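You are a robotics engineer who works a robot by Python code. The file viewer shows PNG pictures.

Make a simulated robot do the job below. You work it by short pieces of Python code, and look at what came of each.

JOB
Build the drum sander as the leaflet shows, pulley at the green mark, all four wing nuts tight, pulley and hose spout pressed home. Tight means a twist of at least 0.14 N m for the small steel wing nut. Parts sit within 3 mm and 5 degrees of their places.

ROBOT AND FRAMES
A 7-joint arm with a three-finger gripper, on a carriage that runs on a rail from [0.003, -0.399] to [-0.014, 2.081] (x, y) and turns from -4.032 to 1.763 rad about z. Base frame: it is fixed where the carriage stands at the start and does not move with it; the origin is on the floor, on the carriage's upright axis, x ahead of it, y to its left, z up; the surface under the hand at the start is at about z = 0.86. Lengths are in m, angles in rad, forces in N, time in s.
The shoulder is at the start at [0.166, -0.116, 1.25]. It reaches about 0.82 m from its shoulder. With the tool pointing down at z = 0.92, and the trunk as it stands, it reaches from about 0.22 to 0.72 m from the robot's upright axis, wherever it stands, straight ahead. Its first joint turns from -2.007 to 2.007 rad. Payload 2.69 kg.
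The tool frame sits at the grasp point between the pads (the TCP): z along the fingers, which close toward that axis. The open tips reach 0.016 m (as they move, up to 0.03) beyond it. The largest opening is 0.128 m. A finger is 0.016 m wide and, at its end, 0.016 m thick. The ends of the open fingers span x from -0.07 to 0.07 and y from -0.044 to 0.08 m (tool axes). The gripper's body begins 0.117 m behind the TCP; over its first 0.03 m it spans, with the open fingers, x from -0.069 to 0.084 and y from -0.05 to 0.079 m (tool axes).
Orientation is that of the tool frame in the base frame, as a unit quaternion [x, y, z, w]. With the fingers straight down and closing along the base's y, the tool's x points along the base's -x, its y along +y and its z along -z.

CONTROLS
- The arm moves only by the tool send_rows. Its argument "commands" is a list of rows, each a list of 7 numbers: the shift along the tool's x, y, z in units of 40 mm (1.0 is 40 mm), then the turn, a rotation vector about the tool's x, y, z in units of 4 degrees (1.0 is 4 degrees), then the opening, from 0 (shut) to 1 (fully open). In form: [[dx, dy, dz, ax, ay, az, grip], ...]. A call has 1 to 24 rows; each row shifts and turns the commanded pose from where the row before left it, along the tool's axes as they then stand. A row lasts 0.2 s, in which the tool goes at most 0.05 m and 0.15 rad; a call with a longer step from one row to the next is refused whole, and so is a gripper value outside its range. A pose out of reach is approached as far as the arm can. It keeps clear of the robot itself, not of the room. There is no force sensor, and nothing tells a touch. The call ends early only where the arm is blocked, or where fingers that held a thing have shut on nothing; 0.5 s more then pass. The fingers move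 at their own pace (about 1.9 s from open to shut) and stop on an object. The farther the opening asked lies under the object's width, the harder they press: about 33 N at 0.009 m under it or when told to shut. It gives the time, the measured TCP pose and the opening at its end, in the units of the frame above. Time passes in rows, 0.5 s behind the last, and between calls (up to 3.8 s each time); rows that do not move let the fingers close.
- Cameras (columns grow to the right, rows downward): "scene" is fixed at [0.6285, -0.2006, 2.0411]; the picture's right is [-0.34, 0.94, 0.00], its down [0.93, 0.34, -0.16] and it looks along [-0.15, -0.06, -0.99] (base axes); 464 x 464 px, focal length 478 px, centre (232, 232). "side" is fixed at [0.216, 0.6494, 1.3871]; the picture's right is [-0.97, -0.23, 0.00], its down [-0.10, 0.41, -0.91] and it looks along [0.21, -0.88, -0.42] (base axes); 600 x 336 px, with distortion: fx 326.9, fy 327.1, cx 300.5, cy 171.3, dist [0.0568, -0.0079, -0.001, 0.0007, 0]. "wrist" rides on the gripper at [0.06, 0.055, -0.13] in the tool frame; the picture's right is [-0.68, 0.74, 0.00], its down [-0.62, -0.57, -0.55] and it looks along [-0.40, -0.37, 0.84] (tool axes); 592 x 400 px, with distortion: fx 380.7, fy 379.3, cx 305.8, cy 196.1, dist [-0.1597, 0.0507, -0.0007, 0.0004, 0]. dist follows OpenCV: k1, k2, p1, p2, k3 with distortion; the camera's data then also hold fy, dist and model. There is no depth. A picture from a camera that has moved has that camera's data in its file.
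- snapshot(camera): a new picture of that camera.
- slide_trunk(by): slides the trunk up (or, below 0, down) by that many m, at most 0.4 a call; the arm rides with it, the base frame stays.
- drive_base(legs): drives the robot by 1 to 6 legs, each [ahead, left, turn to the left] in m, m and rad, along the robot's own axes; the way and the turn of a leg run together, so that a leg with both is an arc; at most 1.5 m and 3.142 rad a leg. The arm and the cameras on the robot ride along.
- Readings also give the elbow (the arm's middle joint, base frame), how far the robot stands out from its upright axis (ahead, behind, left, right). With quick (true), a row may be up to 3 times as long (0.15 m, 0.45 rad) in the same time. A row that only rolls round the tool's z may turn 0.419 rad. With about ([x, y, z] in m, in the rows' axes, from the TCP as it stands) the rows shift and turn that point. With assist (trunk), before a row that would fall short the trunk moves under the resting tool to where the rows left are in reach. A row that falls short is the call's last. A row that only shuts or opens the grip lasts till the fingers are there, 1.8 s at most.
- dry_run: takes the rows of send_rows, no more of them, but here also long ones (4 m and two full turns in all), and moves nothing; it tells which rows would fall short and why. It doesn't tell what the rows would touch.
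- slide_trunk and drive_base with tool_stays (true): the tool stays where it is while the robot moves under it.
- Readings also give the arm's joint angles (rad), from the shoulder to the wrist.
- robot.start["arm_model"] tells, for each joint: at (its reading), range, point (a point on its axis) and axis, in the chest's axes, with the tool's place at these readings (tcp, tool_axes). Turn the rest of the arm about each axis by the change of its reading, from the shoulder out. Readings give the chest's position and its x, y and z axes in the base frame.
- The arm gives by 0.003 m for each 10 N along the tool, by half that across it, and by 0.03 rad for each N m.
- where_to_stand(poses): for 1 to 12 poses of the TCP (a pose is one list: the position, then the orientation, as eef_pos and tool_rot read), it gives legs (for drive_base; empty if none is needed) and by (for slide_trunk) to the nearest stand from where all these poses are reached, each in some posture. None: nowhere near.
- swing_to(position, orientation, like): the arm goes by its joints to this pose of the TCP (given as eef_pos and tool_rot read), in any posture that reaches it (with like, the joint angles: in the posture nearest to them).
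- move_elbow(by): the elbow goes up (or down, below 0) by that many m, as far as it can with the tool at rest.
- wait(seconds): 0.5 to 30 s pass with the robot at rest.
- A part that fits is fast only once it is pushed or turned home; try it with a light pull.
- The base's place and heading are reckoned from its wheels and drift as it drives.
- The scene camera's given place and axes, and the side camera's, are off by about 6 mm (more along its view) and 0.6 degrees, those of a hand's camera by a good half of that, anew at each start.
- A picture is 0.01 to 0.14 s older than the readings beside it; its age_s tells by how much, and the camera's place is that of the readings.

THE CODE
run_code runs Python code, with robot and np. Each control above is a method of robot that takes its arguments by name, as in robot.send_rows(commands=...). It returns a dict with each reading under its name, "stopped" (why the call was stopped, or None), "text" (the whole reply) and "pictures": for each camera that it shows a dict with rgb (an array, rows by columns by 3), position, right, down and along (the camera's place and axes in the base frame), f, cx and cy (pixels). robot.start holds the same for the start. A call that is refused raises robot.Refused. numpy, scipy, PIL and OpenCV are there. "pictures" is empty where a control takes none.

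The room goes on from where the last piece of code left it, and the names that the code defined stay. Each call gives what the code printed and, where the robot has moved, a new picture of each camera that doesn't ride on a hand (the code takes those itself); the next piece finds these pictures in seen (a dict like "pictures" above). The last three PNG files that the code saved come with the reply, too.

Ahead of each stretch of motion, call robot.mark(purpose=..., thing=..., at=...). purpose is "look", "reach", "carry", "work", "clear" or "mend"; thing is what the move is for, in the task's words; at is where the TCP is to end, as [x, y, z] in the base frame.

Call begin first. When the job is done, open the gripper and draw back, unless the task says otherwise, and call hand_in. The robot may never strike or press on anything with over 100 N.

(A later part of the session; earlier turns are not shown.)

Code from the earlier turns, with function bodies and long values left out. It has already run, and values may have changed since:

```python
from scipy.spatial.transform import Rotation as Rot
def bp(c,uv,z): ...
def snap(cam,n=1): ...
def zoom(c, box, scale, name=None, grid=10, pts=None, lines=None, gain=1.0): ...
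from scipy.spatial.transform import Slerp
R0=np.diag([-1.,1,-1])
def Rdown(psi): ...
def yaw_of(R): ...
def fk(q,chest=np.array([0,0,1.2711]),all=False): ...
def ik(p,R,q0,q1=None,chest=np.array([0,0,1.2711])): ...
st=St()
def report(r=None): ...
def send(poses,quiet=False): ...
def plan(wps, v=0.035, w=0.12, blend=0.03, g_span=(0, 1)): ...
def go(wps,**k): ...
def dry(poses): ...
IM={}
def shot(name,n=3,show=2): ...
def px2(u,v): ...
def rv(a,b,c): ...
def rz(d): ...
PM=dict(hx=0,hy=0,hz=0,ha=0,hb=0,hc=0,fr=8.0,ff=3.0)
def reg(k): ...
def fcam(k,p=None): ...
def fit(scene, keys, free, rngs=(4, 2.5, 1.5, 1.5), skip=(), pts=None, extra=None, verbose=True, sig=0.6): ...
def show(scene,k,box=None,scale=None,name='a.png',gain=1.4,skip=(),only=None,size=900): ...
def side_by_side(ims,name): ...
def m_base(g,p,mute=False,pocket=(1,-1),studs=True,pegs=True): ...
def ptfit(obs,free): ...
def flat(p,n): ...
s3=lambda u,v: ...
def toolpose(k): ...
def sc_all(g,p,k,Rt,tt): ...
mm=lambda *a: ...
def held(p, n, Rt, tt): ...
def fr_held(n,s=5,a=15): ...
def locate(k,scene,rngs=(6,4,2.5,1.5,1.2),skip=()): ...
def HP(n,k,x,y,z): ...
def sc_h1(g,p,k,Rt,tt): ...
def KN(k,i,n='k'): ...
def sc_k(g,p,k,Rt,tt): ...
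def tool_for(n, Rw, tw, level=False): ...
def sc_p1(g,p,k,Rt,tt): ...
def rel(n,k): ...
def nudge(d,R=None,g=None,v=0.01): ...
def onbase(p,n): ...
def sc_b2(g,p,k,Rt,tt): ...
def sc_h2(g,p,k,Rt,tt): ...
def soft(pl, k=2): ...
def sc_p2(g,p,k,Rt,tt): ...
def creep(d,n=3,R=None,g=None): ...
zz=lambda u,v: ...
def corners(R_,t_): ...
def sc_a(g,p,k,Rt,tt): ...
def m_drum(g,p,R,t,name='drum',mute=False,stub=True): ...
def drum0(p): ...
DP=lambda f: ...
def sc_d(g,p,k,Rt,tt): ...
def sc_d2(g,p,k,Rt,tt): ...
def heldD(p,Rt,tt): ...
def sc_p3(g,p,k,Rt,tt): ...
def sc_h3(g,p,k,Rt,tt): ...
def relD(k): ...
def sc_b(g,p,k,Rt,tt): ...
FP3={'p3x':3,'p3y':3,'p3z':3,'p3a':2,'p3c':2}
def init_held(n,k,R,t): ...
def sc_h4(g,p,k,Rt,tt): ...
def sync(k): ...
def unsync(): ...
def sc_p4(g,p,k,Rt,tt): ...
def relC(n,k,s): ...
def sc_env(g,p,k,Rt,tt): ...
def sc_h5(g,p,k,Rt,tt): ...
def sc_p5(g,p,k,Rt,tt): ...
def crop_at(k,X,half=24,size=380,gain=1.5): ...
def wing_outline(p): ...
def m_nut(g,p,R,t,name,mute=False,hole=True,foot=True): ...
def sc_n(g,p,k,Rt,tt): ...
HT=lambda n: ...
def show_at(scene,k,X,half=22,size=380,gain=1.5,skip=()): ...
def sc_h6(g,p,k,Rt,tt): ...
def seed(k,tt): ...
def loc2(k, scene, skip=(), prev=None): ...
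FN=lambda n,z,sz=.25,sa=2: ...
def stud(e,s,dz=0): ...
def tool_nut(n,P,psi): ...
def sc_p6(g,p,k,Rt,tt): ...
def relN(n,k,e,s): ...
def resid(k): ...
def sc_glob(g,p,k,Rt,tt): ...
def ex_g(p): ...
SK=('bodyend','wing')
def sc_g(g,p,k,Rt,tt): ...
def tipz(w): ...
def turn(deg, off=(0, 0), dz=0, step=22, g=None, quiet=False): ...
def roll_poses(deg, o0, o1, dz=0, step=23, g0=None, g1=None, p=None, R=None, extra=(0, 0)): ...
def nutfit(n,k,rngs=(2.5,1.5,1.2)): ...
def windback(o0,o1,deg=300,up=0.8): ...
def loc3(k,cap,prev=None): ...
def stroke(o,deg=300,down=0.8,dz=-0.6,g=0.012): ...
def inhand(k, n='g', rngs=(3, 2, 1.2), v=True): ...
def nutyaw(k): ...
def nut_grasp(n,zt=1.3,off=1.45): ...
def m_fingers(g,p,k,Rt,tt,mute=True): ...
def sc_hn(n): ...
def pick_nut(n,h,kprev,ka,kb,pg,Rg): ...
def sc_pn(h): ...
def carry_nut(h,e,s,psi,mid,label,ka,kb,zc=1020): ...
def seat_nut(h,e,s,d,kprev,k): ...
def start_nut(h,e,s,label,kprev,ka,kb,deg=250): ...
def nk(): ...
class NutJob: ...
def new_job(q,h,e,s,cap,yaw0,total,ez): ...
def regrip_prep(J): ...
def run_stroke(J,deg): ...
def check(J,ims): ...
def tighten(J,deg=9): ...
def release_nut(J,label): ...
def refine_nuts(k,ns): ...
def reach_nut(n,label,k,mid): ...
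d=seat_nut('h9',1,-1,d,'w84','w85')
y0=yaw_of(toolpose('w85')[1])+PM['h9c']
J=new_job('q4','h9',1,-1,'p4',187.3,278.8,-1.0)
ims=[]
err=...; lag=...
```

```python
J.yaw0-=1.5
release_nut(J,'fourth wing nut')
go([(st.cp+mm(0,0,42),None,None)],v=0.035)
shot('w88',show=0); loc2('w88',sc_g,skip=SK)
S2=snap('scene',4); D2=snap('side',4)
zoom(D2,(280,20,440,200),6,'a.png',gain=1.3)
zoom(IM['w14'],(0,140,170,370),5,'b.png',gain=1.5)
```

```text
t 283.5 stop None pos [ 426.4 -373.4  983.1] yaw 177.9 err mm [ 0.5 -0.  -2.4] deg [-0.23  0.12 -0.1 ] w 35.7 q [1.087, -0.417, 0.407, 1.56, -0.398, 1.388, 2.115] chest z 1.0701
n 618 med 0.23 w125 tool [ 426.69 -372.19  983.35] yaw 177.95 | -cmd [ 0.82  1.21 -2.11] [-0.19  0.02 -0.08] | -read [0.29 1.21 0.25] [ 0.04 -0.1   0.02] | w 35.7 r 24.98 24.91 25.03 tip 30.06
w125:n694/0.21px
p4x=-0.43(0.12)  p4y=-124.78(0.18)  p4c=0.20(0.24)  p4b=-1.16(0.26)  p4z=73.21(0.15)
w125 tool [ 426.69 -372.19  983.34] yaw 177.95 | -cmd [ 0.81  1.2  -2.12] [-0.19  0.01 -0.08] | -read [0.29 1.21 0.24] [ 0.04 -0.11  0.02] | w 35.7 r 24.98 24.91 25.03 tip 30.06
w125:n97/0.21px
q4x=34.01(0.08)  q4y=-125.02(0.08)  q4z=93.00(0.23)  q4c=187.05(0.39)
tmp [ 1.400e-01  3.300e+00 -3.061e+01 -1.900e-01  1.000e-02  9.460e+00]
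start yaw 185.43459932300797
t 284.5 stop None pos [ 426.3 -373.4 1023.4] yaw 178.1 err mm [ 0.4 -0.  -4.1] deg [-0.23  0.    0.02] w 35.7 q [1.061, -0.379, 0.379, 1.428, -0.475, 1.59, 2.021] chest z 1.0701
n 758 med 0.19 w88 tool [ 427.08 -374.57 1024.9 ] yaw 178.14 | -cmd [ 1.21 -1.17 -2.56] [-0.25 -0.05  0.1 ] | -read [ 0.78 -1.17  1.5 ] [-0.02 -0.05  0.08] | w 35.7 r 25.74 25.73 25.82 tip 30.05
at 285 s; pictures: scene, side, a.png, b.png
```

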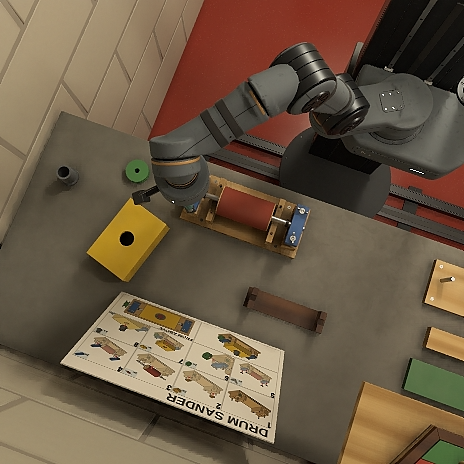

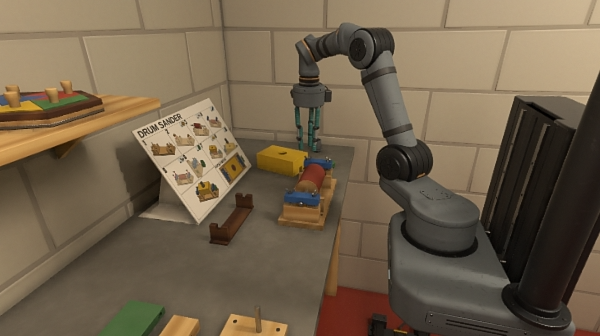

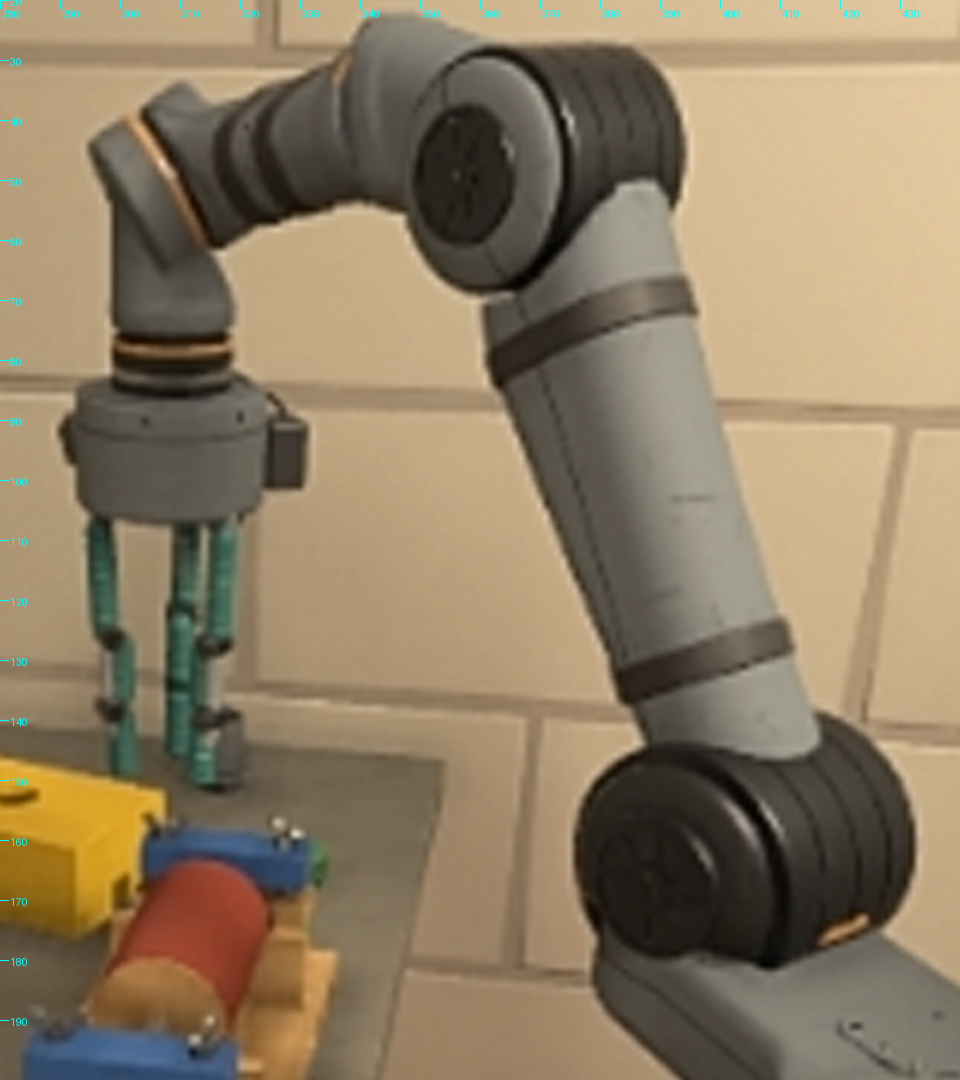

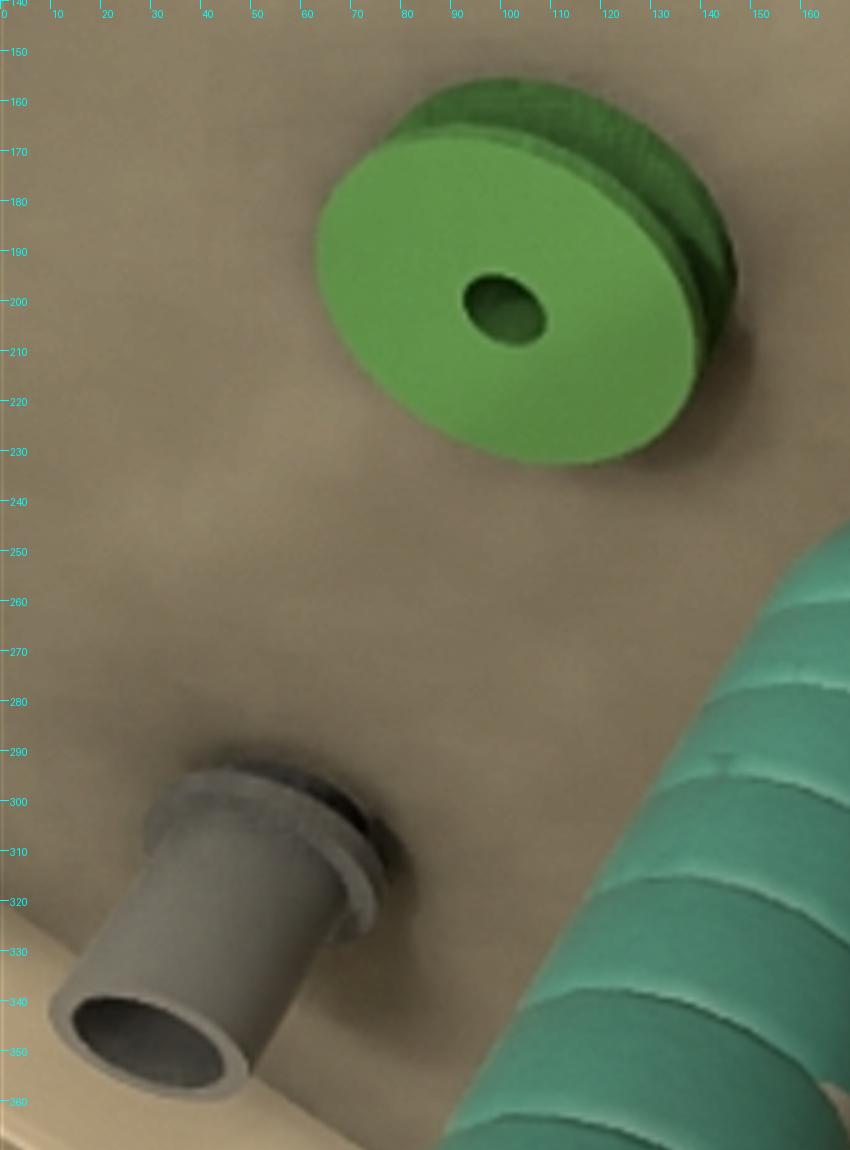

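```python
PM.update(uR=30,uh=18,ur=6.2,uf=3,ug=22,u0x=383,u0y=-546,u0yaw=0, sR=17,sr=13,sh=56,sF=22,sf0=10,sf1=14,sP=17,s0x=457,s0y=-704,s0yaw=0, oa=83,ob=55,oh=56,orr=17.5,onw=11,onh=20,o0x=554,o0y=-494,o0yaw=-16)
def m_pulley(g,p,R,t,name,mute=False):
    g.frame(R,t,name,mute); r,h,f=p['uR'],p['uh'],p['uf']
    g.circ((0,0,h),r,'top'); g.circ((0,0,h-f),r,'top2'); g.circ((0,0,0),r,'bot'); g.circ((0,0,h),p['ur'],'hole')
    g.ocyl((0,0,h-f),(0,0,h),r); g.ocyl((0,0,0),(0,0,f),r); g.ocyl((0,0,0),(0,0,h),p['ug'])
def m_spout(g,p,R,t,name,mute=False):
    g.frame(R,t,name,mute); h=p['sh']
    g.circ((0,0,h),p['sR'],'top'); g.circ((0,0,h),p['sr'],'bore'); g.sil((0,0,p['sf1']),(0,0,h),p['sR'],'tube'); g.ocyl((0,0,p['sf1']),(0,0,h),p['sR'])
    g.circ((0,0,p['sf1']),p['sF'],'fl1'); g.circ((0,0,p['sf0']),p['sF'],'fl0'); g.ocyl((0,0,p['sf0']),(0,0,p['sf1']),p['sF'])
    g.circ((0,0,0),p['sP'],'foot'); g.sil((0,0,0),(0,0,p['sf0']),p['sP'],'plug'); g.ocyl((0,0,0),(0,0,p['sf0']),p['sP'])
def m_hood(g,p,R,t,name,mute=False):
    g.frame(R,t,name,mute); a,b,h,w,nh=p['oa'],p['ob'],p['oh'],p['onw'],p['onh']
    g.box((-a,-b,0),(a,b,h),bottom=False); g.circ((0,0,h),p['orr'],'hole')
    for s in (1,-1):
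        g.poly([(-a,s*w,0),(-a,s*b,0),(a,s*b,0),(a,s*w,0)],'bot',closed=False); g.poly([(s*a,-w,0),(s*a,-w,nh),(s*a,w,nh),(s*a,w,0)],'notch',closed=False)
FP=lambda n,f:(lambda p:flat(p,n)[0]@np.array(f(p),float)+flat(p,n)[1])
z5=lambda u,v:np.array([u/5,140+v/5])
HC=lambda a,b,t:FP('o0',lambda p:(a*p['oa'],b*p['ob'],t*p['oh']))
ptfit([('w0',FP('u0',lambda p:(0,0,p['uh'])),(130+311/6,655/6)),('w14',FP('u0',lambda p:(0,0,p['uh'])),z5(505,310)),('S',FP('u0',lambda p:(0,0,p['uh'])),s3(411,511)),
('w0',FP('s0',lambda p:(0,0,p['sh'])),(130+157/6,1202/6)),('w14',FP('s0',lambda p:(0,0,p['sh'])),z5(149,1041)),('w1',FP('s0',lambda p:(0,0,p['sh'])),px2(224,560)),('S',FP('s0',lambda p:(0,0,p['sh'])),s3(190,516)),
('w1',HC(-1,-1,1),px2(377,433)),('w1',HC(-1,1,1),px2(543,363)),('w1',HC(-1,1,0),px2(549,311)),('w1',HC(1,-1,1),px2(520,606)),('w1',HC(0,0,1),px2(528,498)),('w31',HC(-1,-1,1),px2(102,288)),('w31',HC(-1,-1,0),px2(192,220)),('w31',HC(1,-1,1),px2(29,569)),('w31',HC(0,0,1),px2(188,513)),('w0',HC(1,1,1),(130+1177/6,1168/6))],{n:15 for n in 'u0x u0y uh s0x s0y sh o0x o0y o0yaw oa ob oh'.split()})
def sc_o(g,p,k,Rt,tt):
    m_fingers(g,p,k,Rt,tt,True); m_base(g,p,mute=True); m_pulley(g,p,*flat(p,'u0'),'u0'); m_spout(g,p,*flat(p,'s0'),'s0'); m_hood(g,p,*flat(p,'o0'),'o0')
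kk=['w0','w1','w14','w31','w36','w73','S','D']
fit(sc_o,kk,{n:3 for n in 'u0x u0y uh uR ur uf s0x s0y sh sR sr sF sf0 sf1 sP o0x o0y o0yaw oa ob oh orr onw onh'.split()},rngs=(3,2,1.5,1.2))
side_by_side([show(sc_o,'w14',(0,140,170,370),4,None),show(sc_o,'w1',(90,130,340,310),4,None)],'a.png')
print('wall',bp(fcam('S'),s3(187,333),PM['zt']),bp(fcam('S'),s3(5,735),PM['zt']),bp(fcam('w1'),px2(120,515),PM['zt']),bp(fcam('w1'),px2(575,780),PM['zt']))
```

```text
[0.1 0.1 0.2 0.4 0.2 0.2 0.3 0.2 0.9 0.5 0.6 0.7 0.5 1.1 0.1 0.5 0.3]
u0x=381.7  u0y=-544.9  uh=17.5  s0x=454.6  s0y=-702.3  sh=52.6  o0x=554.1  o0y=-492.6  o0yaw=-16.6  oa=82.3  ob=54.8  oh=61.5
w0:n385/0.11px w1:n425/0.15px w14:n417/0.14px w31:n308/0.08px w36:n276/0.22px w73:n351/0.15px S:n256/0.13px D:n168/0.19px
u0x=381.61(0.04)  u0y=-544.38(0.08)  uh=18.02(0.11)  uR=28.90(0.04)  ur=6.21(0.06)  uf=4.03(0.13)  s0x=454.22(0.12)  s0y=-701.29(0.29)  sh=53.61(0.19)  sR=18.38(0.09)  sr=13.94(0.12)  sF=22.07(0.21)  sf0=11.65(0.39)  sf1=16.56(0.32)  sP=14.81(0.32)  o0x=554.44(0.07)  o0y=-492.95(0.05)  o0yaw=-16.71(0.03)  oa=83.19(0.06)  ob=54.99(0.03)  oh=61.03(0.07)  orr=17.84(0.06)  onw=10.98(0.09)  onh=21.90(0.15)
wall [ 296.15786275 -794.24069904  859.74794635] [ 673.79040928 -794.94594929  859.74794635] [ 384.08020262 -792.54610011  859.74794635] [ 892.11064724 -786.88970874  859.74794635]
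at 285 s; pictures: a.png
```

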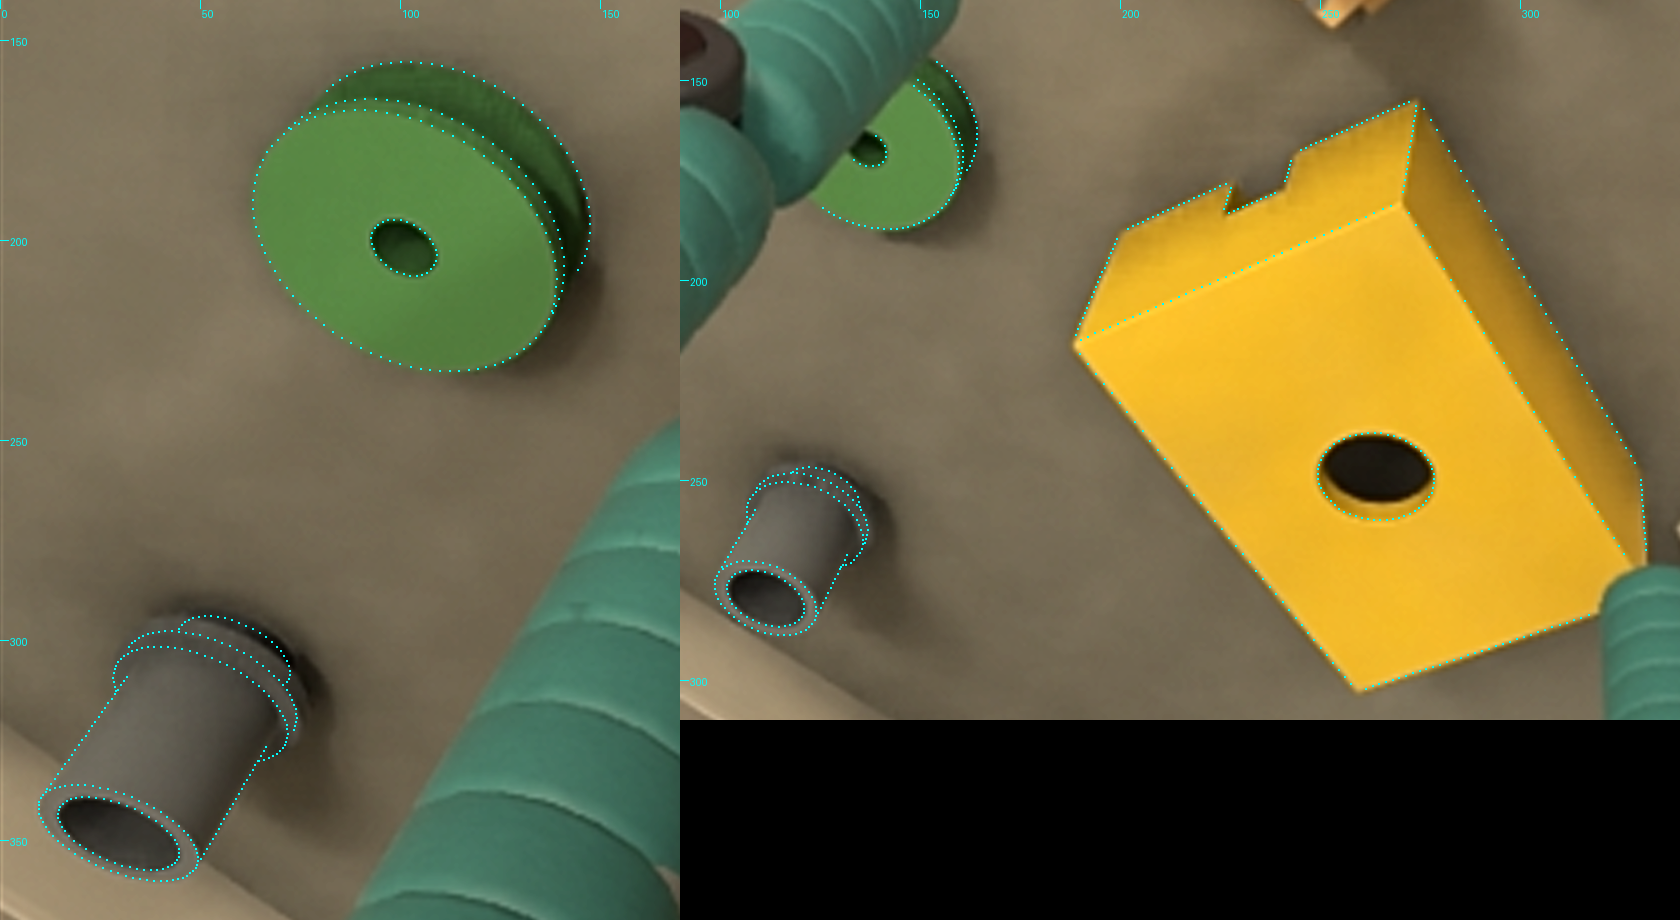

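```python
print('floor-wall line',bp(fcam('w0'),px2(250,2),0),bp(fcam('w0'),px2(334,80),0),bp(fcam('w1'),px2(190,5),0),bp(fcam('w1'),px2(274,83),0),bp(fcam('S'),s3(445,416),0),bp(fcam('S'),s3(610,3),0))
RH=np.array([[-1,0,0],[0,0,1],[0,1,0.]]).T
qc=np.array(st.last['joint angles'])
for y0 in (-0.30,-0.38):
  for cz in (1.07,1.17):
    for q1 in (0.8,1.2,1.5):
        ch=np.array([0,y0,cz]); q=np.array([q1,-0.8,0.3,1.9,-0.3,1.1,-0.5])
        for a in np.linspace(0,90,7):
            R=rv(a,0,0)@R0; p=np.array([392,-464,932])*(a/90)+np.array([382,-544,1000])*(1-a/90); q,e=ik(p/1000,R,q,q1,ch)
        _,_,pts,axs=fk(q,ch,True)
        print(y0,cz,np.round(q,2),round(e,4),'elbow',np.round(pts[3],3),'forearm',np.round(axs[4],2),'ax6',np.round(axs[5],2))
IM['D2']=D2; reg('D2'); PM.update({'D2.'+q:PM['D.'+q] for q in 'xyzabc'})
_,_,pts,axs=fk(qc,np.array(st.last['chest position']),True); c=fcam('D2'); W_=pts[5]*1000
ring=lambda C,r:[C+r*(np.cos(t)*c['right']+np.sin(t)*c['down']) for t in np.linspace(0,6.3,40)]
zoom(c,(280,20,360,115),8,'a.png',gain=1.3,pts=[W_],lines=[ring(W_,45),ring(W_,55)]);
```

```text
floor-wall line [  -9.69826789 -808.71104513    0.        ] [ 192.60797284 -808.51587448    0.        ] [ -26.74033321 -805.51221671    0.        ] [ 148.11853883 -807.74831841    0.        ] [ 4.18536583e+01 -8.11175368e+02  2.27373675e-13] [-678.12509157 -820.7041014     0.        ]
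-0.3 1.07 [ 0.8   0.18  1.22  1.55 -0.28  2.4  -2.27] 0.0 elbow [ 0.327 -0.646  1.136] forearm [ 0.2  -0.3  -0.93] ax6 [ 0.67  0.5  -0.55]
-0.3 1.07 [ 1.2  -0.38  1.23  1.51 -0.1   2.37 -2.18] 0.0 elbow [ 0.309 -0.654  1.133] forearm [ 0.26 -0.29 -0.92] ax6 [ 0.71  0.5  -0.49]
-0.3 1.07 [ 1.5  -0.77  1.28  1.34 -0.04  2.45 -2.12] 0.0 elbow [ 0.284 -0.647  1.118] forearm [ 0.37 -0.33 -0.87] ax6 [ 0.74  0.5  -0.45]
-0.3 1.17 [ 0.8   0.18  1.55  1.24 -0.26  2.35 -2.25] 0.0 elbow [ 0.33  -0.651  1.14 ] forearm [ 0.19 -0.28 -0.94] ax6 [ 0.67  0.5  -0.55]
-0.3 1.17 [ 1.2  -0.38  1.57  1.2  -0.08  2.33 -2.17] 0.0 elbow [ 0.312 -0.657  1.136] forearm [ 0.25 -0.27 -0.93] ax6 [ 0.71  0.5  -0.49]
-0.3 1.17 [ 1.5  -0.77  1.63  0.99 -0.04  2.46 -2.12] 0.0 elbow [ 0.283 -0.646  1.117] forearm [ 0.37 -0.33 -0.87] ax6 [ 0.74  0.5  -0.45]
-0.38 1.07 [ 0.8   0.05  1.13  1.9   0.05  2.03 -2.18] 0.0 elbow [ 0.352 -0.699  1.16 ] forearm [ 0.07 -0.08 -0.99] ax6 [ 0.71  0.5  -0.49]
-0.38 1.07 [ 1.2  -0.53  1.15  1.82  0.21  2.07 -2.13] 0.0 elbow [ 0.334 -0.698  1.156] forearm [ 0.13 -0.11 -0.99] ax6 [ 0.73  0.5  -0.46]
-0.38 1.07 [ 1.5  -0.93  1.19  1.65  0.27  2.15 -2.06] 0.0 elbow [ 0.306 -0.688  1.144] forearm [ 0.25 -0.16 -0.96] ax6 [ 0.76  0.5  -0.41]
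-0.38 1.17 [ 0.8   0.05  1.47  1.62  0.08  1.96 -2.18] 0.0 elbow [ 0.361 -0.709  1.163] forearm [ 0.03 -0.04 -1.  ] ax6 [ 0.71  0.5  -0.5 ]
-0.38 1.17 [ 1.2  -0.53  1.49  1.54  0.24  2.01 -2.15] 0.0 elbow [ 0.344 -0.706  1.159] forearm [ 0.09 -0.07 -0.99] ax6 [ 0.72  0.5  -0.47]
-0.38 1.17 [ 1.5  -0.93  1.52  1.36  0.29  2.12 -2.08] 0.0 elbow [ 0.314 -0.693  1.148] forearm [ 0.21 -0.14 -0.97] ax6 [ 0.76  0.5  -0.42]
at 285 s; pictures: a.png
```

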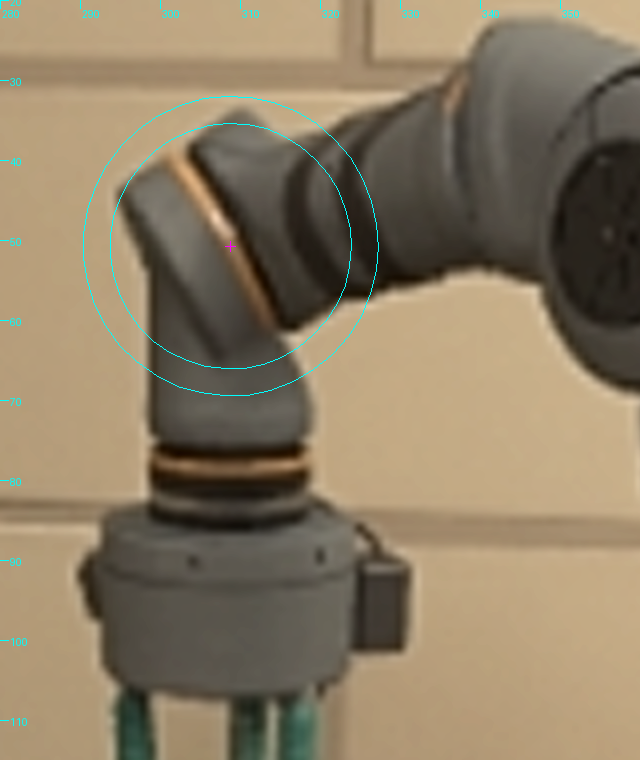

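```python
st.cp=st.cp+mm(0.7,0,-1.5)
pg=np.array([PM['u0x'],PM['u0y'],PM['zt']+31.2])
robot.mark(purpose='reach',thing='green pulley',at=list(mm(pg)))
send(plan([(mm(404,-460,1022),Rdown(-91),0.056),(mm(pg[0],pg[1],990),Rdown(0),0.076)],v=0.04,w=.145))
def sc_u(g,p,k,Rt,tt):
    sc_g(g,p,k,Rt,tt)
    for n,m in LOOSE.items(): m(g,p,*flat(p,n),n)
LOOSE={'u0':m_pulley,'s0':m_spout,'o0':m_hood}
shot('w89',show=0); loc2('w89',sc_u,skip=SK)
r=robot.drive_base(legs=[[0,-0.38,0]],tool_stays=True); st.last=r; print(r['text']); report()
shot('w90'); loc2('w90',sc_u,skip=SK)
```

```text
t 289.8 stop None pos [ 380.9 -544.9  989.1] yaw -0.1 err mm [-0.7 -0.5 -0.9] deg [ 0.   -0.23 -0.11] w 75.3 q [1.183, -0.192, 0.89, 0.641, -0.641, 1.965, -1.634] chest z 1.07
n 569 med 0.16 w89 tool [ 380.96 -543.67  988.97] yaw -0.16 | -cmd [-0.65  0.71 -1.03] [-0.11 -0.1  -0.16] | -read [ 0.06  1.23 -0.13] [-0.11  0.13 -0.05] | w 75.3 r 45.34 45.45 45.37 tip 28.18
clock: 297.8
eef_pos: [0.3808, -0.5366, 0.9881]
tool_rot: [-0.002, 1.0, -0.001, 0.002]
gripper_width: 0.0753
joint angles: [1.312, -1.267, 0.082, 2.009, -0.34, 1.23, -0.387]
elbow: [0.1583, -0.5255, 1.3562]
trunk travel left (down, up): [-0.687, 0.303]
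robot x, y, heading: [0.0047, -0.3738, 0.002]
stands out: [0.448, 0.219, 2.664, 0.238]
chest position: [0.0033, -0.3709, 1.0705]
chest axes: [[1.0, 0.0, 0.0], [0.0, 1.0, -0.0003], [0.0, 0.0003, 1.0]]
t 297.8 stop None pos [ 380.8 -536.6  988.1] yaw 0.2 err mm [-0.8  7.8 -1.9] deg [-0.11 -0.23  0.23] w 75.3 q [1.312, -1.267, 0.082, 2.009, -0.34, 1.23, -0.387] chest z 1.0705
n 638 med 0.16 w90 tool [ 381.31 -534.68  988.95] yaw 0.19 | -cmd [-0.3   9.7  -1.05] [-0.17 -0.03  0.19] | -read [0.51 1.92 0.85] [-0.05  0.19 -0.04] | w 75.3 r 45.36 45.47 45.40 tip 28.25
at 298 s; pictures: scene, side, w_w90.png
```

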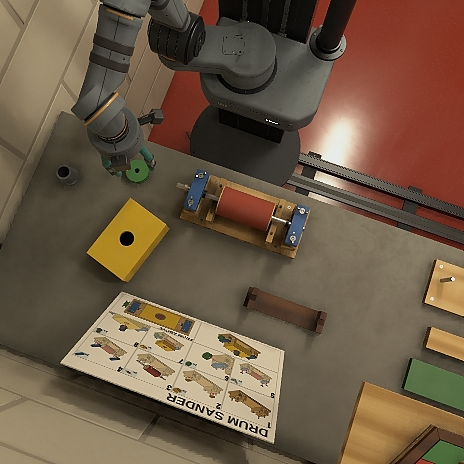

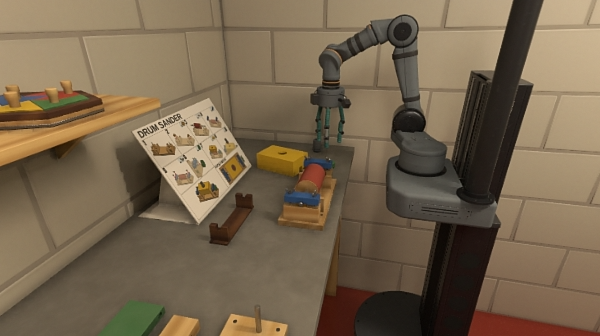

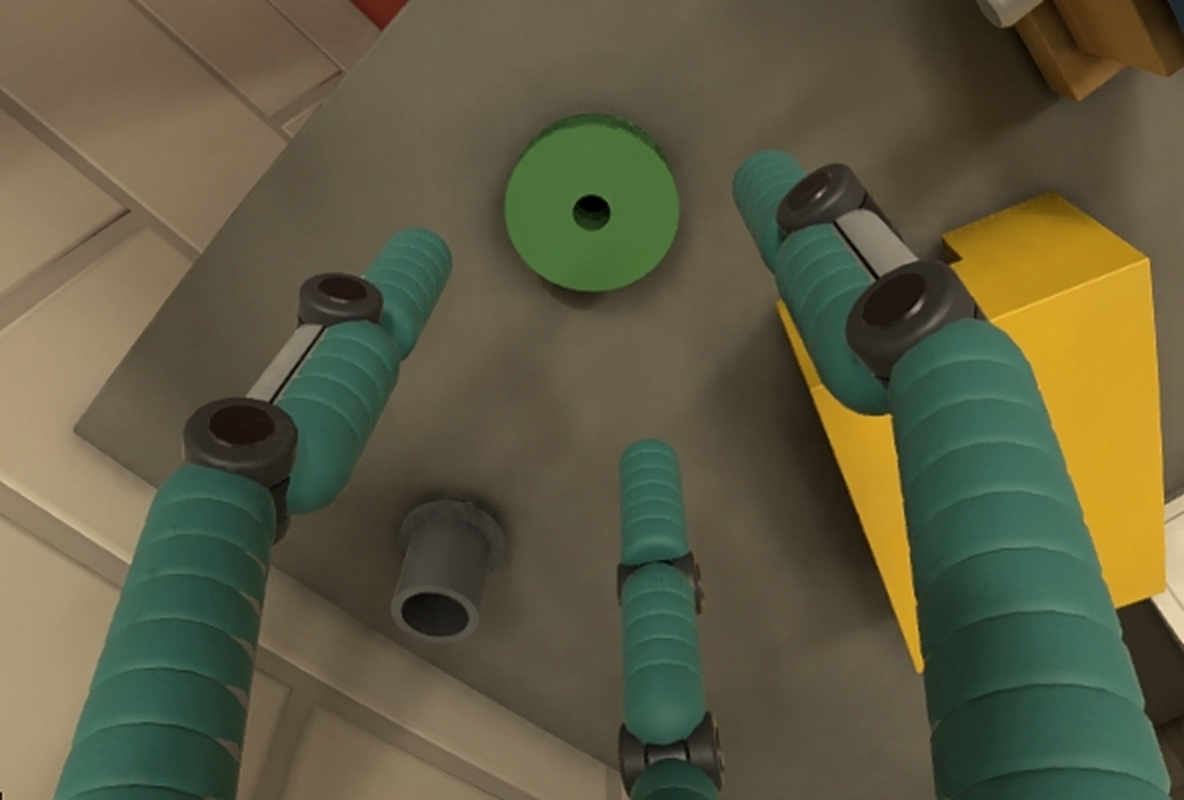

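```python
st.cp=toolpose('w90')[0]/1000; st.cR=Rdown(0.2)
pg=np.array([PM['u0x'],PM['u0y'],PM['zt']+30.8])
send(soft(plan([(mm(pg[0],pg[1],935),None,0.072),(mm(pg+[0,0,2.0]),None,0.072)],v=0.03)))
shot('w91',show=0); loc2('w91',sc_u,skip=SK); d=pg-toolpose('w91')[0]; print(d)
assert np.abs(d).max()<4
p1=st.cp+mm(d*[.8,.8,1]); send([(p1,st.cR,0.064/0.128),(p1,st.cR,0.045/0.128)])
del LOOSE['u0']
shot('w92',show=0); loc2('w92',sc_u,skip=SK,prev='w91'); init_held('hu','w92',*flat(PM,'u0'))
def sc_hu(g,p,k,Rt,tt): m_fingers(g,p,k,Rt,tt,True); m_pulley(g,p,*held(p,'hu',Rt,tt),'hu')
FU={'hux':2,'huy':2,'huz':2,'hua':3,'hub':3}
fit(sc_hu,['w92'],FU,rngs=(4,2,1.2))
show(sc_hu,'w92',size=600);
```

```text
t 299.3 stop None pos [ 383.9 -546.5  891.2] yaw 0.2 err mm [ 2.3 -2.1 -1.3] deg [-0.11 -0.11  0.03] w 72.3 q [1.358, -1.286, 0.298, 2.19, -0.199, 0.757, -0.271] chest z 1.0705
n 446 med 0.14 w91 tool [ 382.8  -545.36  891.44] yaw 0.22 | -cmd [ 1.18 -0.98 -1.11] [-0.18  0.    0.02] | -read [-1.1   1.14  0.24] [-0.06  0.12 -0.01] | w 72.3 r 43.92 44.03 43.97 tip 28.44
[-1.18461847  0.98446564 -0.89444652]
t 300.2 stop None pos [ 383.  -545.8  889.1] yaw 0.2 err mm [ 2.3 -2.2 -2.6] deg [-0.11 -0.23  0.03] w 58.1 q [1.36, -1.29, 0.297, 2.194, -0.197, 0.752, -0.267] chest z 1.0704
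n 259 med 0.15 w92 tool [ 382.2  -544.7   890.69] yaw 0.18 | -cmd [ 1.54 -1.11 -0.97] [-0.08 -0.02 -0.02] | -read [-0.8   1.1   1.59] [ 0.04  0.21 -0.05] | w 58.1 r 36.55 36.53 36.75 tip 29.46
hu [-6.000e-01  3.600e-01 -3.094e+01  8.000e-02  2.000e-02 -1.800e-01]
w92:n153/0.09px
hux=0.01(0.11)  huy=-0.21(0.12)  huz=-31.27(0.20)  hua=0.05(0.27)  hub=0.01(0.26)
at 300 s; pictures: scene, side, a.png
```

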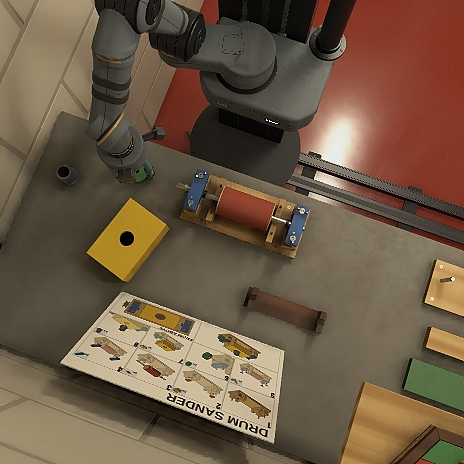

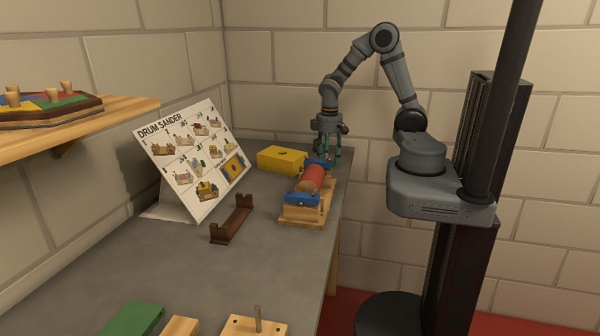

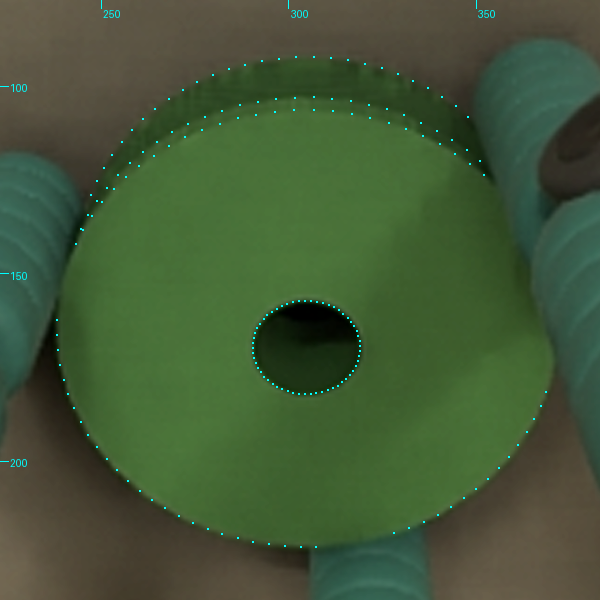

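```python
def stub(dy=0):
    R,t=onbase(PM,'p3'); return R@np.array([0,-PM['dE2']+dy,0])+t
print(stub())
RHb=rz(PM['Byaw'])@RH
pf=stub(-6.5)-RHb[:,2]*31.2; print(pf)
st.cp=st.cp+mm(0.8,-0.6,-0.5)
p0=st.cp*1000; Rs=st.cR.copy(); sl=Slerp([0,1],Rot.from_matrix([Rs,RHb])); pl=[(mm(p0+[0,0,10]),Rs,st.g),(mm(p0+[0,0,30]),Rs,st.g)]
n=17; wt=np.minimum(1,np.minimum(np.arange(1,n+1)/2,np.arange(n,0,-1)/4)); fs=np.cumsum(wt)/wt.sum()
for i,f in enumerate(fs):
    s=np.sin(f*np.pi/2); pl.append((mm(p0[0]+(pf[0]-p0[0])*s,p0[1]+(pf[1]-p0[1])*s,p0[2]+30+(972-p0[2]-30)*(1-(1-min(1,(i+1)/5))**2)),sl(f).as_matrix(),st.g))
r=dry(pl+[(mm(pf),RHb,st.g),(mm(pf+[0,40,0]),RHb,st.g)])
assert 'every row' in r['text']
robot.mark(purpose='carry',thing='green pulley',at=list(mm(pf)))
send(pl); print(st.last['elbow'])
shot('w93')
```

```text
[ 392.41637661 -425.66825331  931.90903694]
[ 392.66146158 -463.36743398  931.89239571]
every row is in reach
t 304.5 stop None pos [ 393.6 -464.8  972.7] yaw 153.6 err mm [ 0.9 -1.4  0.7] deg [ 0.16 -0.08 -0.12] w 58.1 q [1.468, -0.866, 1.065, 1.721, 0.208, 2.211, -2.061] chest z 1.0702
[0.2991, -0.677, 1.1774]
at 304 s; pictures: scene, side, w_w93.png
```

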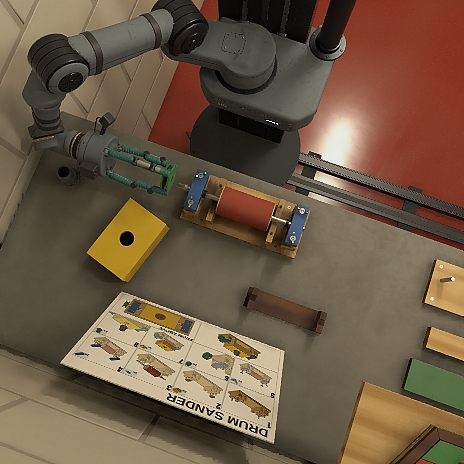

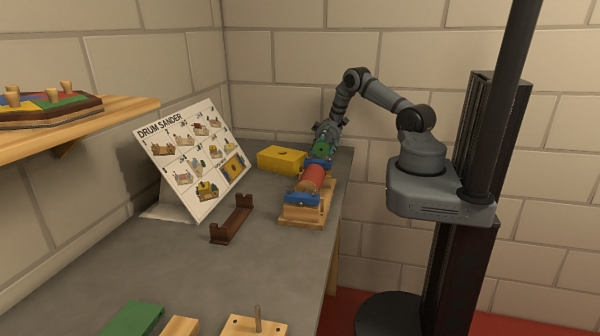

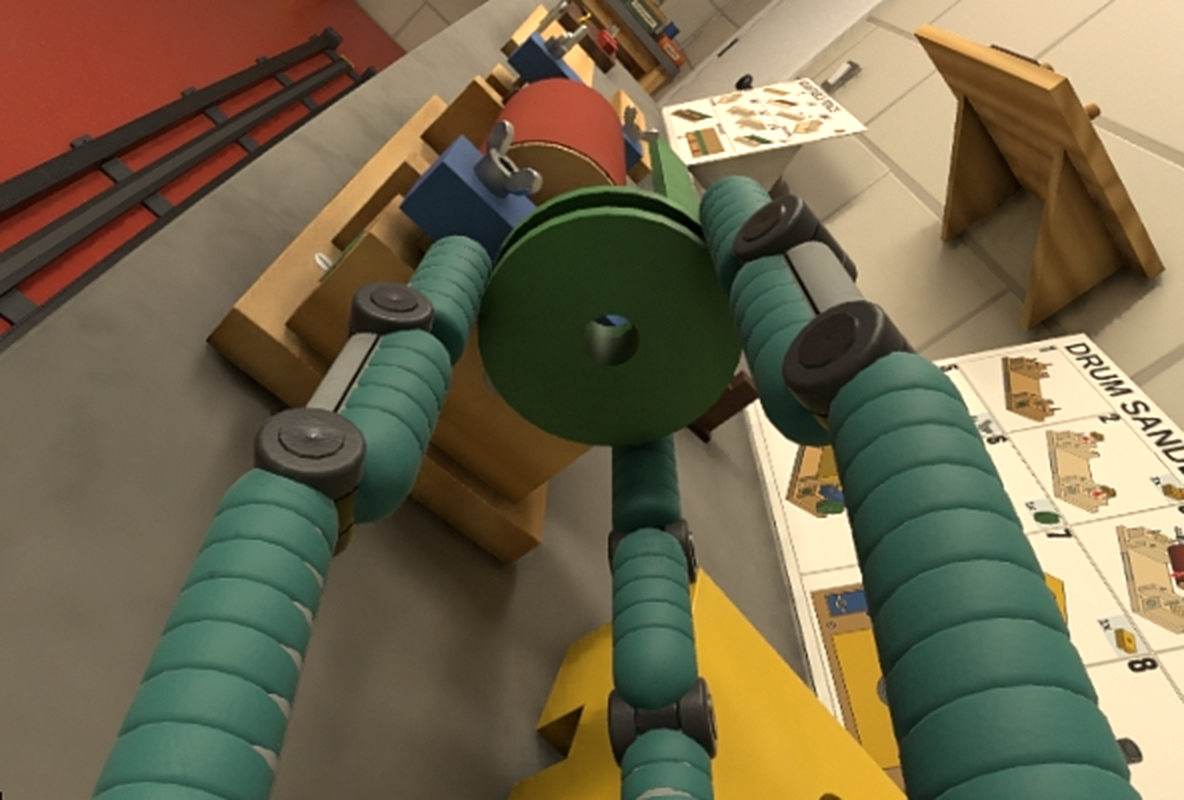

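```python
def sc_pu(g,p,k,Rt,tt): sc_u(g,p,k,Rt,tt); m_pulley(g,p,*held(p,'hu',Rt,tt),'hu')
def relU(k):
    tt,Rt=toolpose(k); R,t=held(PM,'hu',Rt,tt); Rd=onbase(PM,'p3')[0]; d=Rd.T@(t-stub()); ax=Rd.T@(-R[:,2])
    print('pulley face - stub end',np.round(d,2),'axis deg (x,z)',np.round(np.degrees(ax[[0,2]]),2)); return d
loc2('w93',sc_pu,skip=SK+('hu.',)); fit(sc_hu,['w93'],FU,rngs=(3,2,1.2)); d=relU('w93')
assert -12<d[1]<-3 and abs(d[0])<4
send(soft(plan([(st.cp+mm(-0.6*d[0],0.5*(-6-d[1]),-d[2]+0.7),None,None)],v=0.018)))
shot('w94',show=0); loc2('w94',sc_pu,skip=SK+('hu.',),prev='w93'); fit(sc_hu,['w93','w94'],FU,rngs=(2,1.2)); d=relU('w94')
show(sc_pu,'w94',(50,0,450,330),3,'a.png',gain=1.5)
zoom(snap('scene',3),(10,60,230,240),5,'b.png',gain=1.4,grid=20);
```

```text
n 630 med 0.22 w93 tool [ 392.09 -465.67  971.4 ] yaw 94.25 | -cmd [-0.57 -2.3  -0.6 ] [ 0.   -0.04  0.03] | -read [-1.51 -0.87 -1.3 ] [-0.16  0.04  0.15] | w 58.1 r 36.41 36.40 36.47 tip 29.89
w93:n143/0.12px
hux=0.09(0.11)  huy=-0.25(0.12)  huz=-31.44(0.21)  hua=-0.02(0.28)  hub=0.12(0.26)
pulley face - stub end [-0.52 -8.46 39.26] axis deg (x,z) [-0.11 -0.16]
t 306.0 stop None pos [ 394.2 -463.1  932.9] yaw 90.1 err mm [ 1.2 -1.  -0.5] deg [ 0.   -0.08 -0.12] w 58.1 q [1.443, -0.836, 1.182, 1.67, 0.23, 2.154, -2.082] chest z 1.0702
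n 594 med 0.21 w94 tool [ 392.69 -464.49  932.45] yaw 51.71 | -cmd [-0.29 -2.36 -0.99] [-0.08 -0.1   0.02] | -read [-1.51 -1.39 -0.45] [-0.08 -0.02  0.14] | w 58.1 r 36.38 36.41 36.45 tip 29.86
w93:n143/0.13px w94:n147/0.12px
hux=0.04(0.08)  huy=-0.22(0.09)  huz=-31.36(0.15)  hua=-0.00(0.20)  hub=0.22(0.19)
pulley face - stub end [ 0.05 -7.46  0.29] axis deg (x,z) [-0.19 -0.24]
at 306 s; pictures: scene, side, a.png, b.png
```

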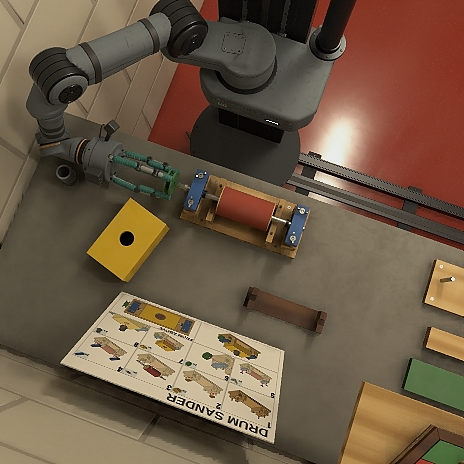

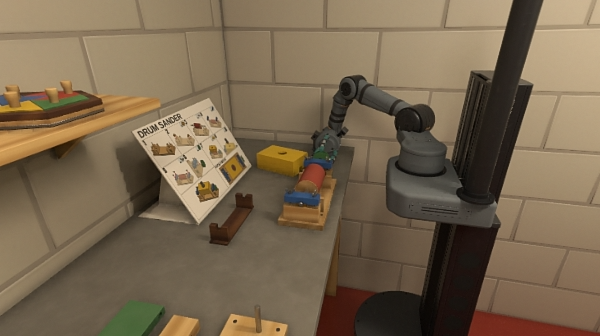

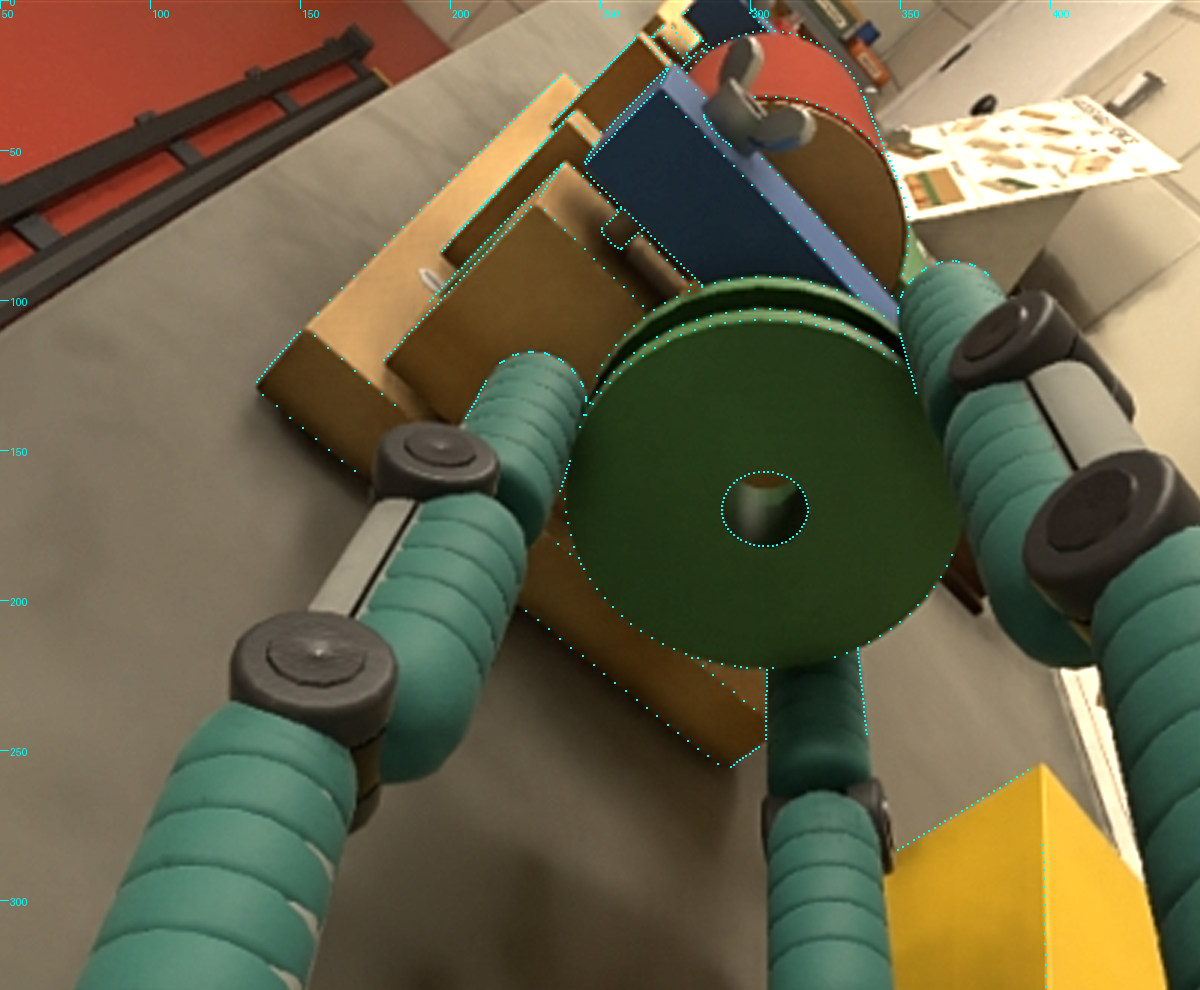

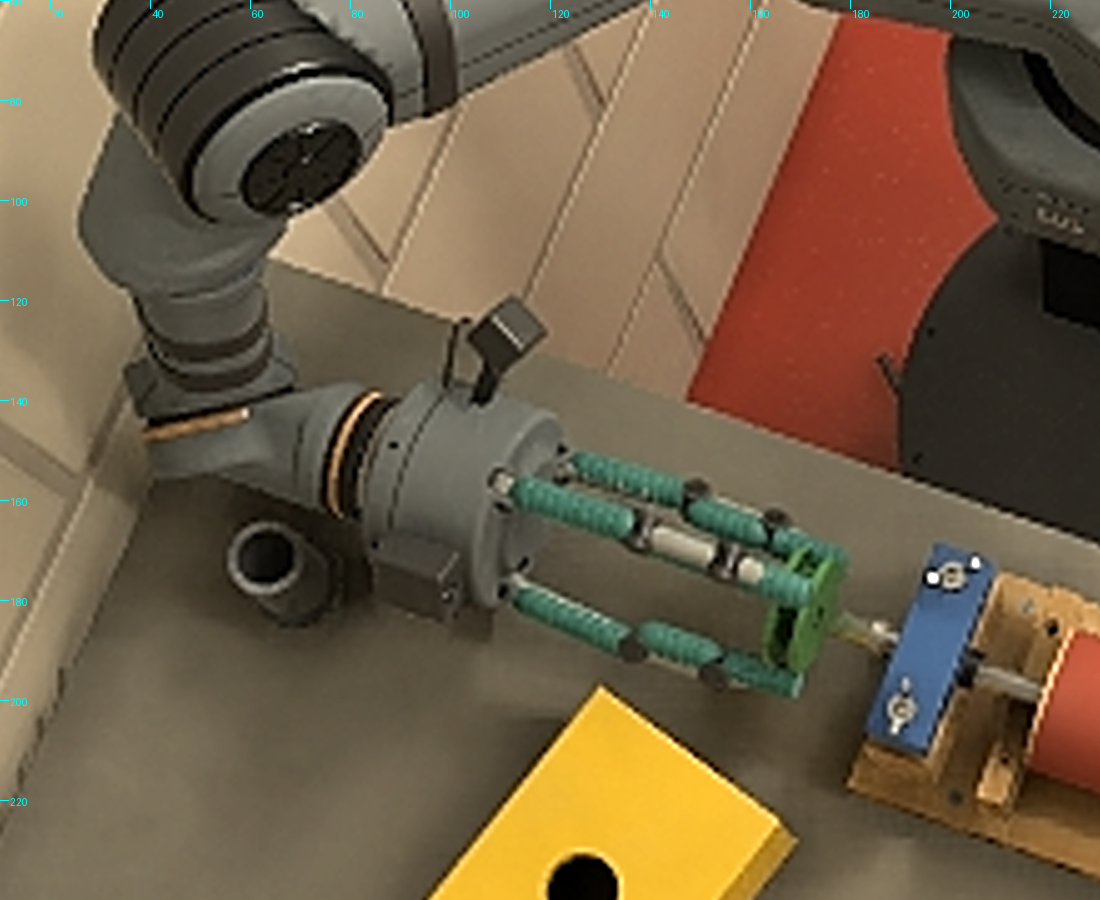

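```python
PM_p3=dict((n,PM[n]) for n in FP3)
kk=['w83','w84','w119','w121','w125','w88','w86','w118']
fit(sc_g,kk,FP3,rngs=(2,1.2,1.0),skip=SK); print(stub()); d=relU('w94')
creep([-0.7*d[0],-1.5-d[1],-0.7*d[2]],n=3)
shot('w95',show=0); loc2('w95',sc_pu,skip=SK+('hu.',),prev='w94'); d=relU('w95')
```

```text
w83:n681/0.16px w84:n680/0.16px w119:n769/0.23px w121:n620/0.20px w125:n691/0.20px w88:n755/0.18px w86:n563/0.24px w118:n594/0.20px
p3x=-0.38(0.02)  p3y=-0.94(0.02)  p3z=72.51(0.06)  p3a=0.14(0.03)  p3c=0.01(0.01)
[ 392.37736564 -425.62948032  931.84181536]
pulley face - stub end [ 0.1  -7.5   0.36] axis deg (x,z) [-0.22 -0.23]
t 306.6 stop None pos [ 392.3 -458.5  932.5] yaw 90.1 err mm [-0.6 -2.4 -0.7] deg [ 0.   -0.08 -0.12] w 58.1 q [1.442, -0.846, 1.176, 1.689, 0.25, 2.136, -2.082] chest z 1.0702
n 598 med 0.23 w95 tool [ 392.1  -458.6   932.14] yaw 37.82 | -cmd [-0.8  -2.46 -1.04] [-0.11 -0.09  0.08] | -read [-0.2  -0.1  -0.36] [-0.11 -0.    0.2 ] | w 58.1 r 36.37 36.40 36.45 tip 29.84
pulley face - stub end [-0.48 -1.6   0.02] axis deg (x,z) [-0.29 -0.25]
at 307 s; pictures: scene, side
```

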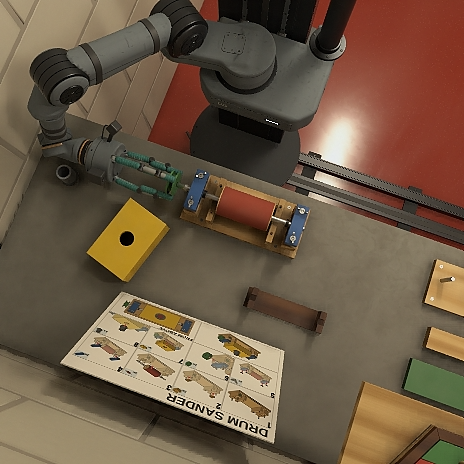

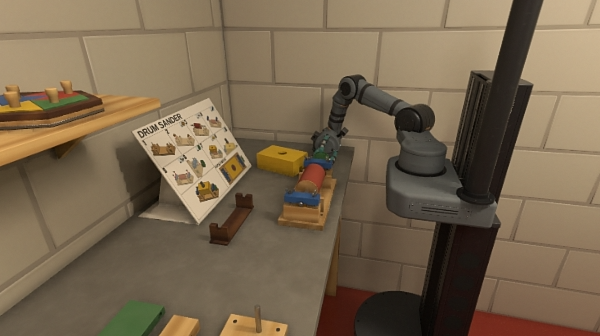

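```python
robot.mark(purpose='work',thing='green pulley',at=list(mm(stub(20)-RHb[:,2]*31.3)))
def push(d,n,k,prev):
    p0=st.cp.copy(); d=np.array(d,float)
    send([(p0+mm(d[0]*min(1,2*f),d[1]*f,d[2]*min(1,2*f)),st.cR,st.g) for f in np.arange(1,n+1)/n])
    shot(k,show=0); loc2(k,sc_pu,skip=SK+('hu.','drum.'),prev=prev); fit(sc_hu,[k],FU,rngs=(4,2,1.2)); return relU(k)
d=push([0.4,6.5,0],4,'w96','w95')
UB=(230,80,385,235)
side_by_side([zoom(IM[q],UB,3.5,gain=1.8) for q in ('w95','w96')],'a.png')
```

```text
t 307.8 stop None pos [ 393.9 -450.5  932.6] yaw 90.1 err mm [ 0.6 -0.9 -0.6] deg [ 0.   -0.08 -0.12] w 58.1 q [1.436, -0.859, 1.173, 1.709, 0.274, 2.119, -2.082] chest z 1.0702
n 591 med 0.24 w96 tool [ 393.08 -451.24  932.22] yaw 78.92 | -cmd [-0.22 -1.61 -0.97] [-0.05 -0.27  0.02] | -read [-0.82 -0.74 -0.38] [-0.05 -0.18  0.14] | w 58.1 r 36.38 36.41 36.45 tip 29.85
w96:n150/0.11px
hux=0.00(0.11)  huy=-0.22(0.12)  huz=-31.24(0.20)  hua=-0.10(0.29)  hub=0.29(0.25)
pulley face - stub end [0.54 5.62 0.12] axis deg (x,z) [-0.3  -0.29]
at 308 s; pictures: scene, side, a.png
```

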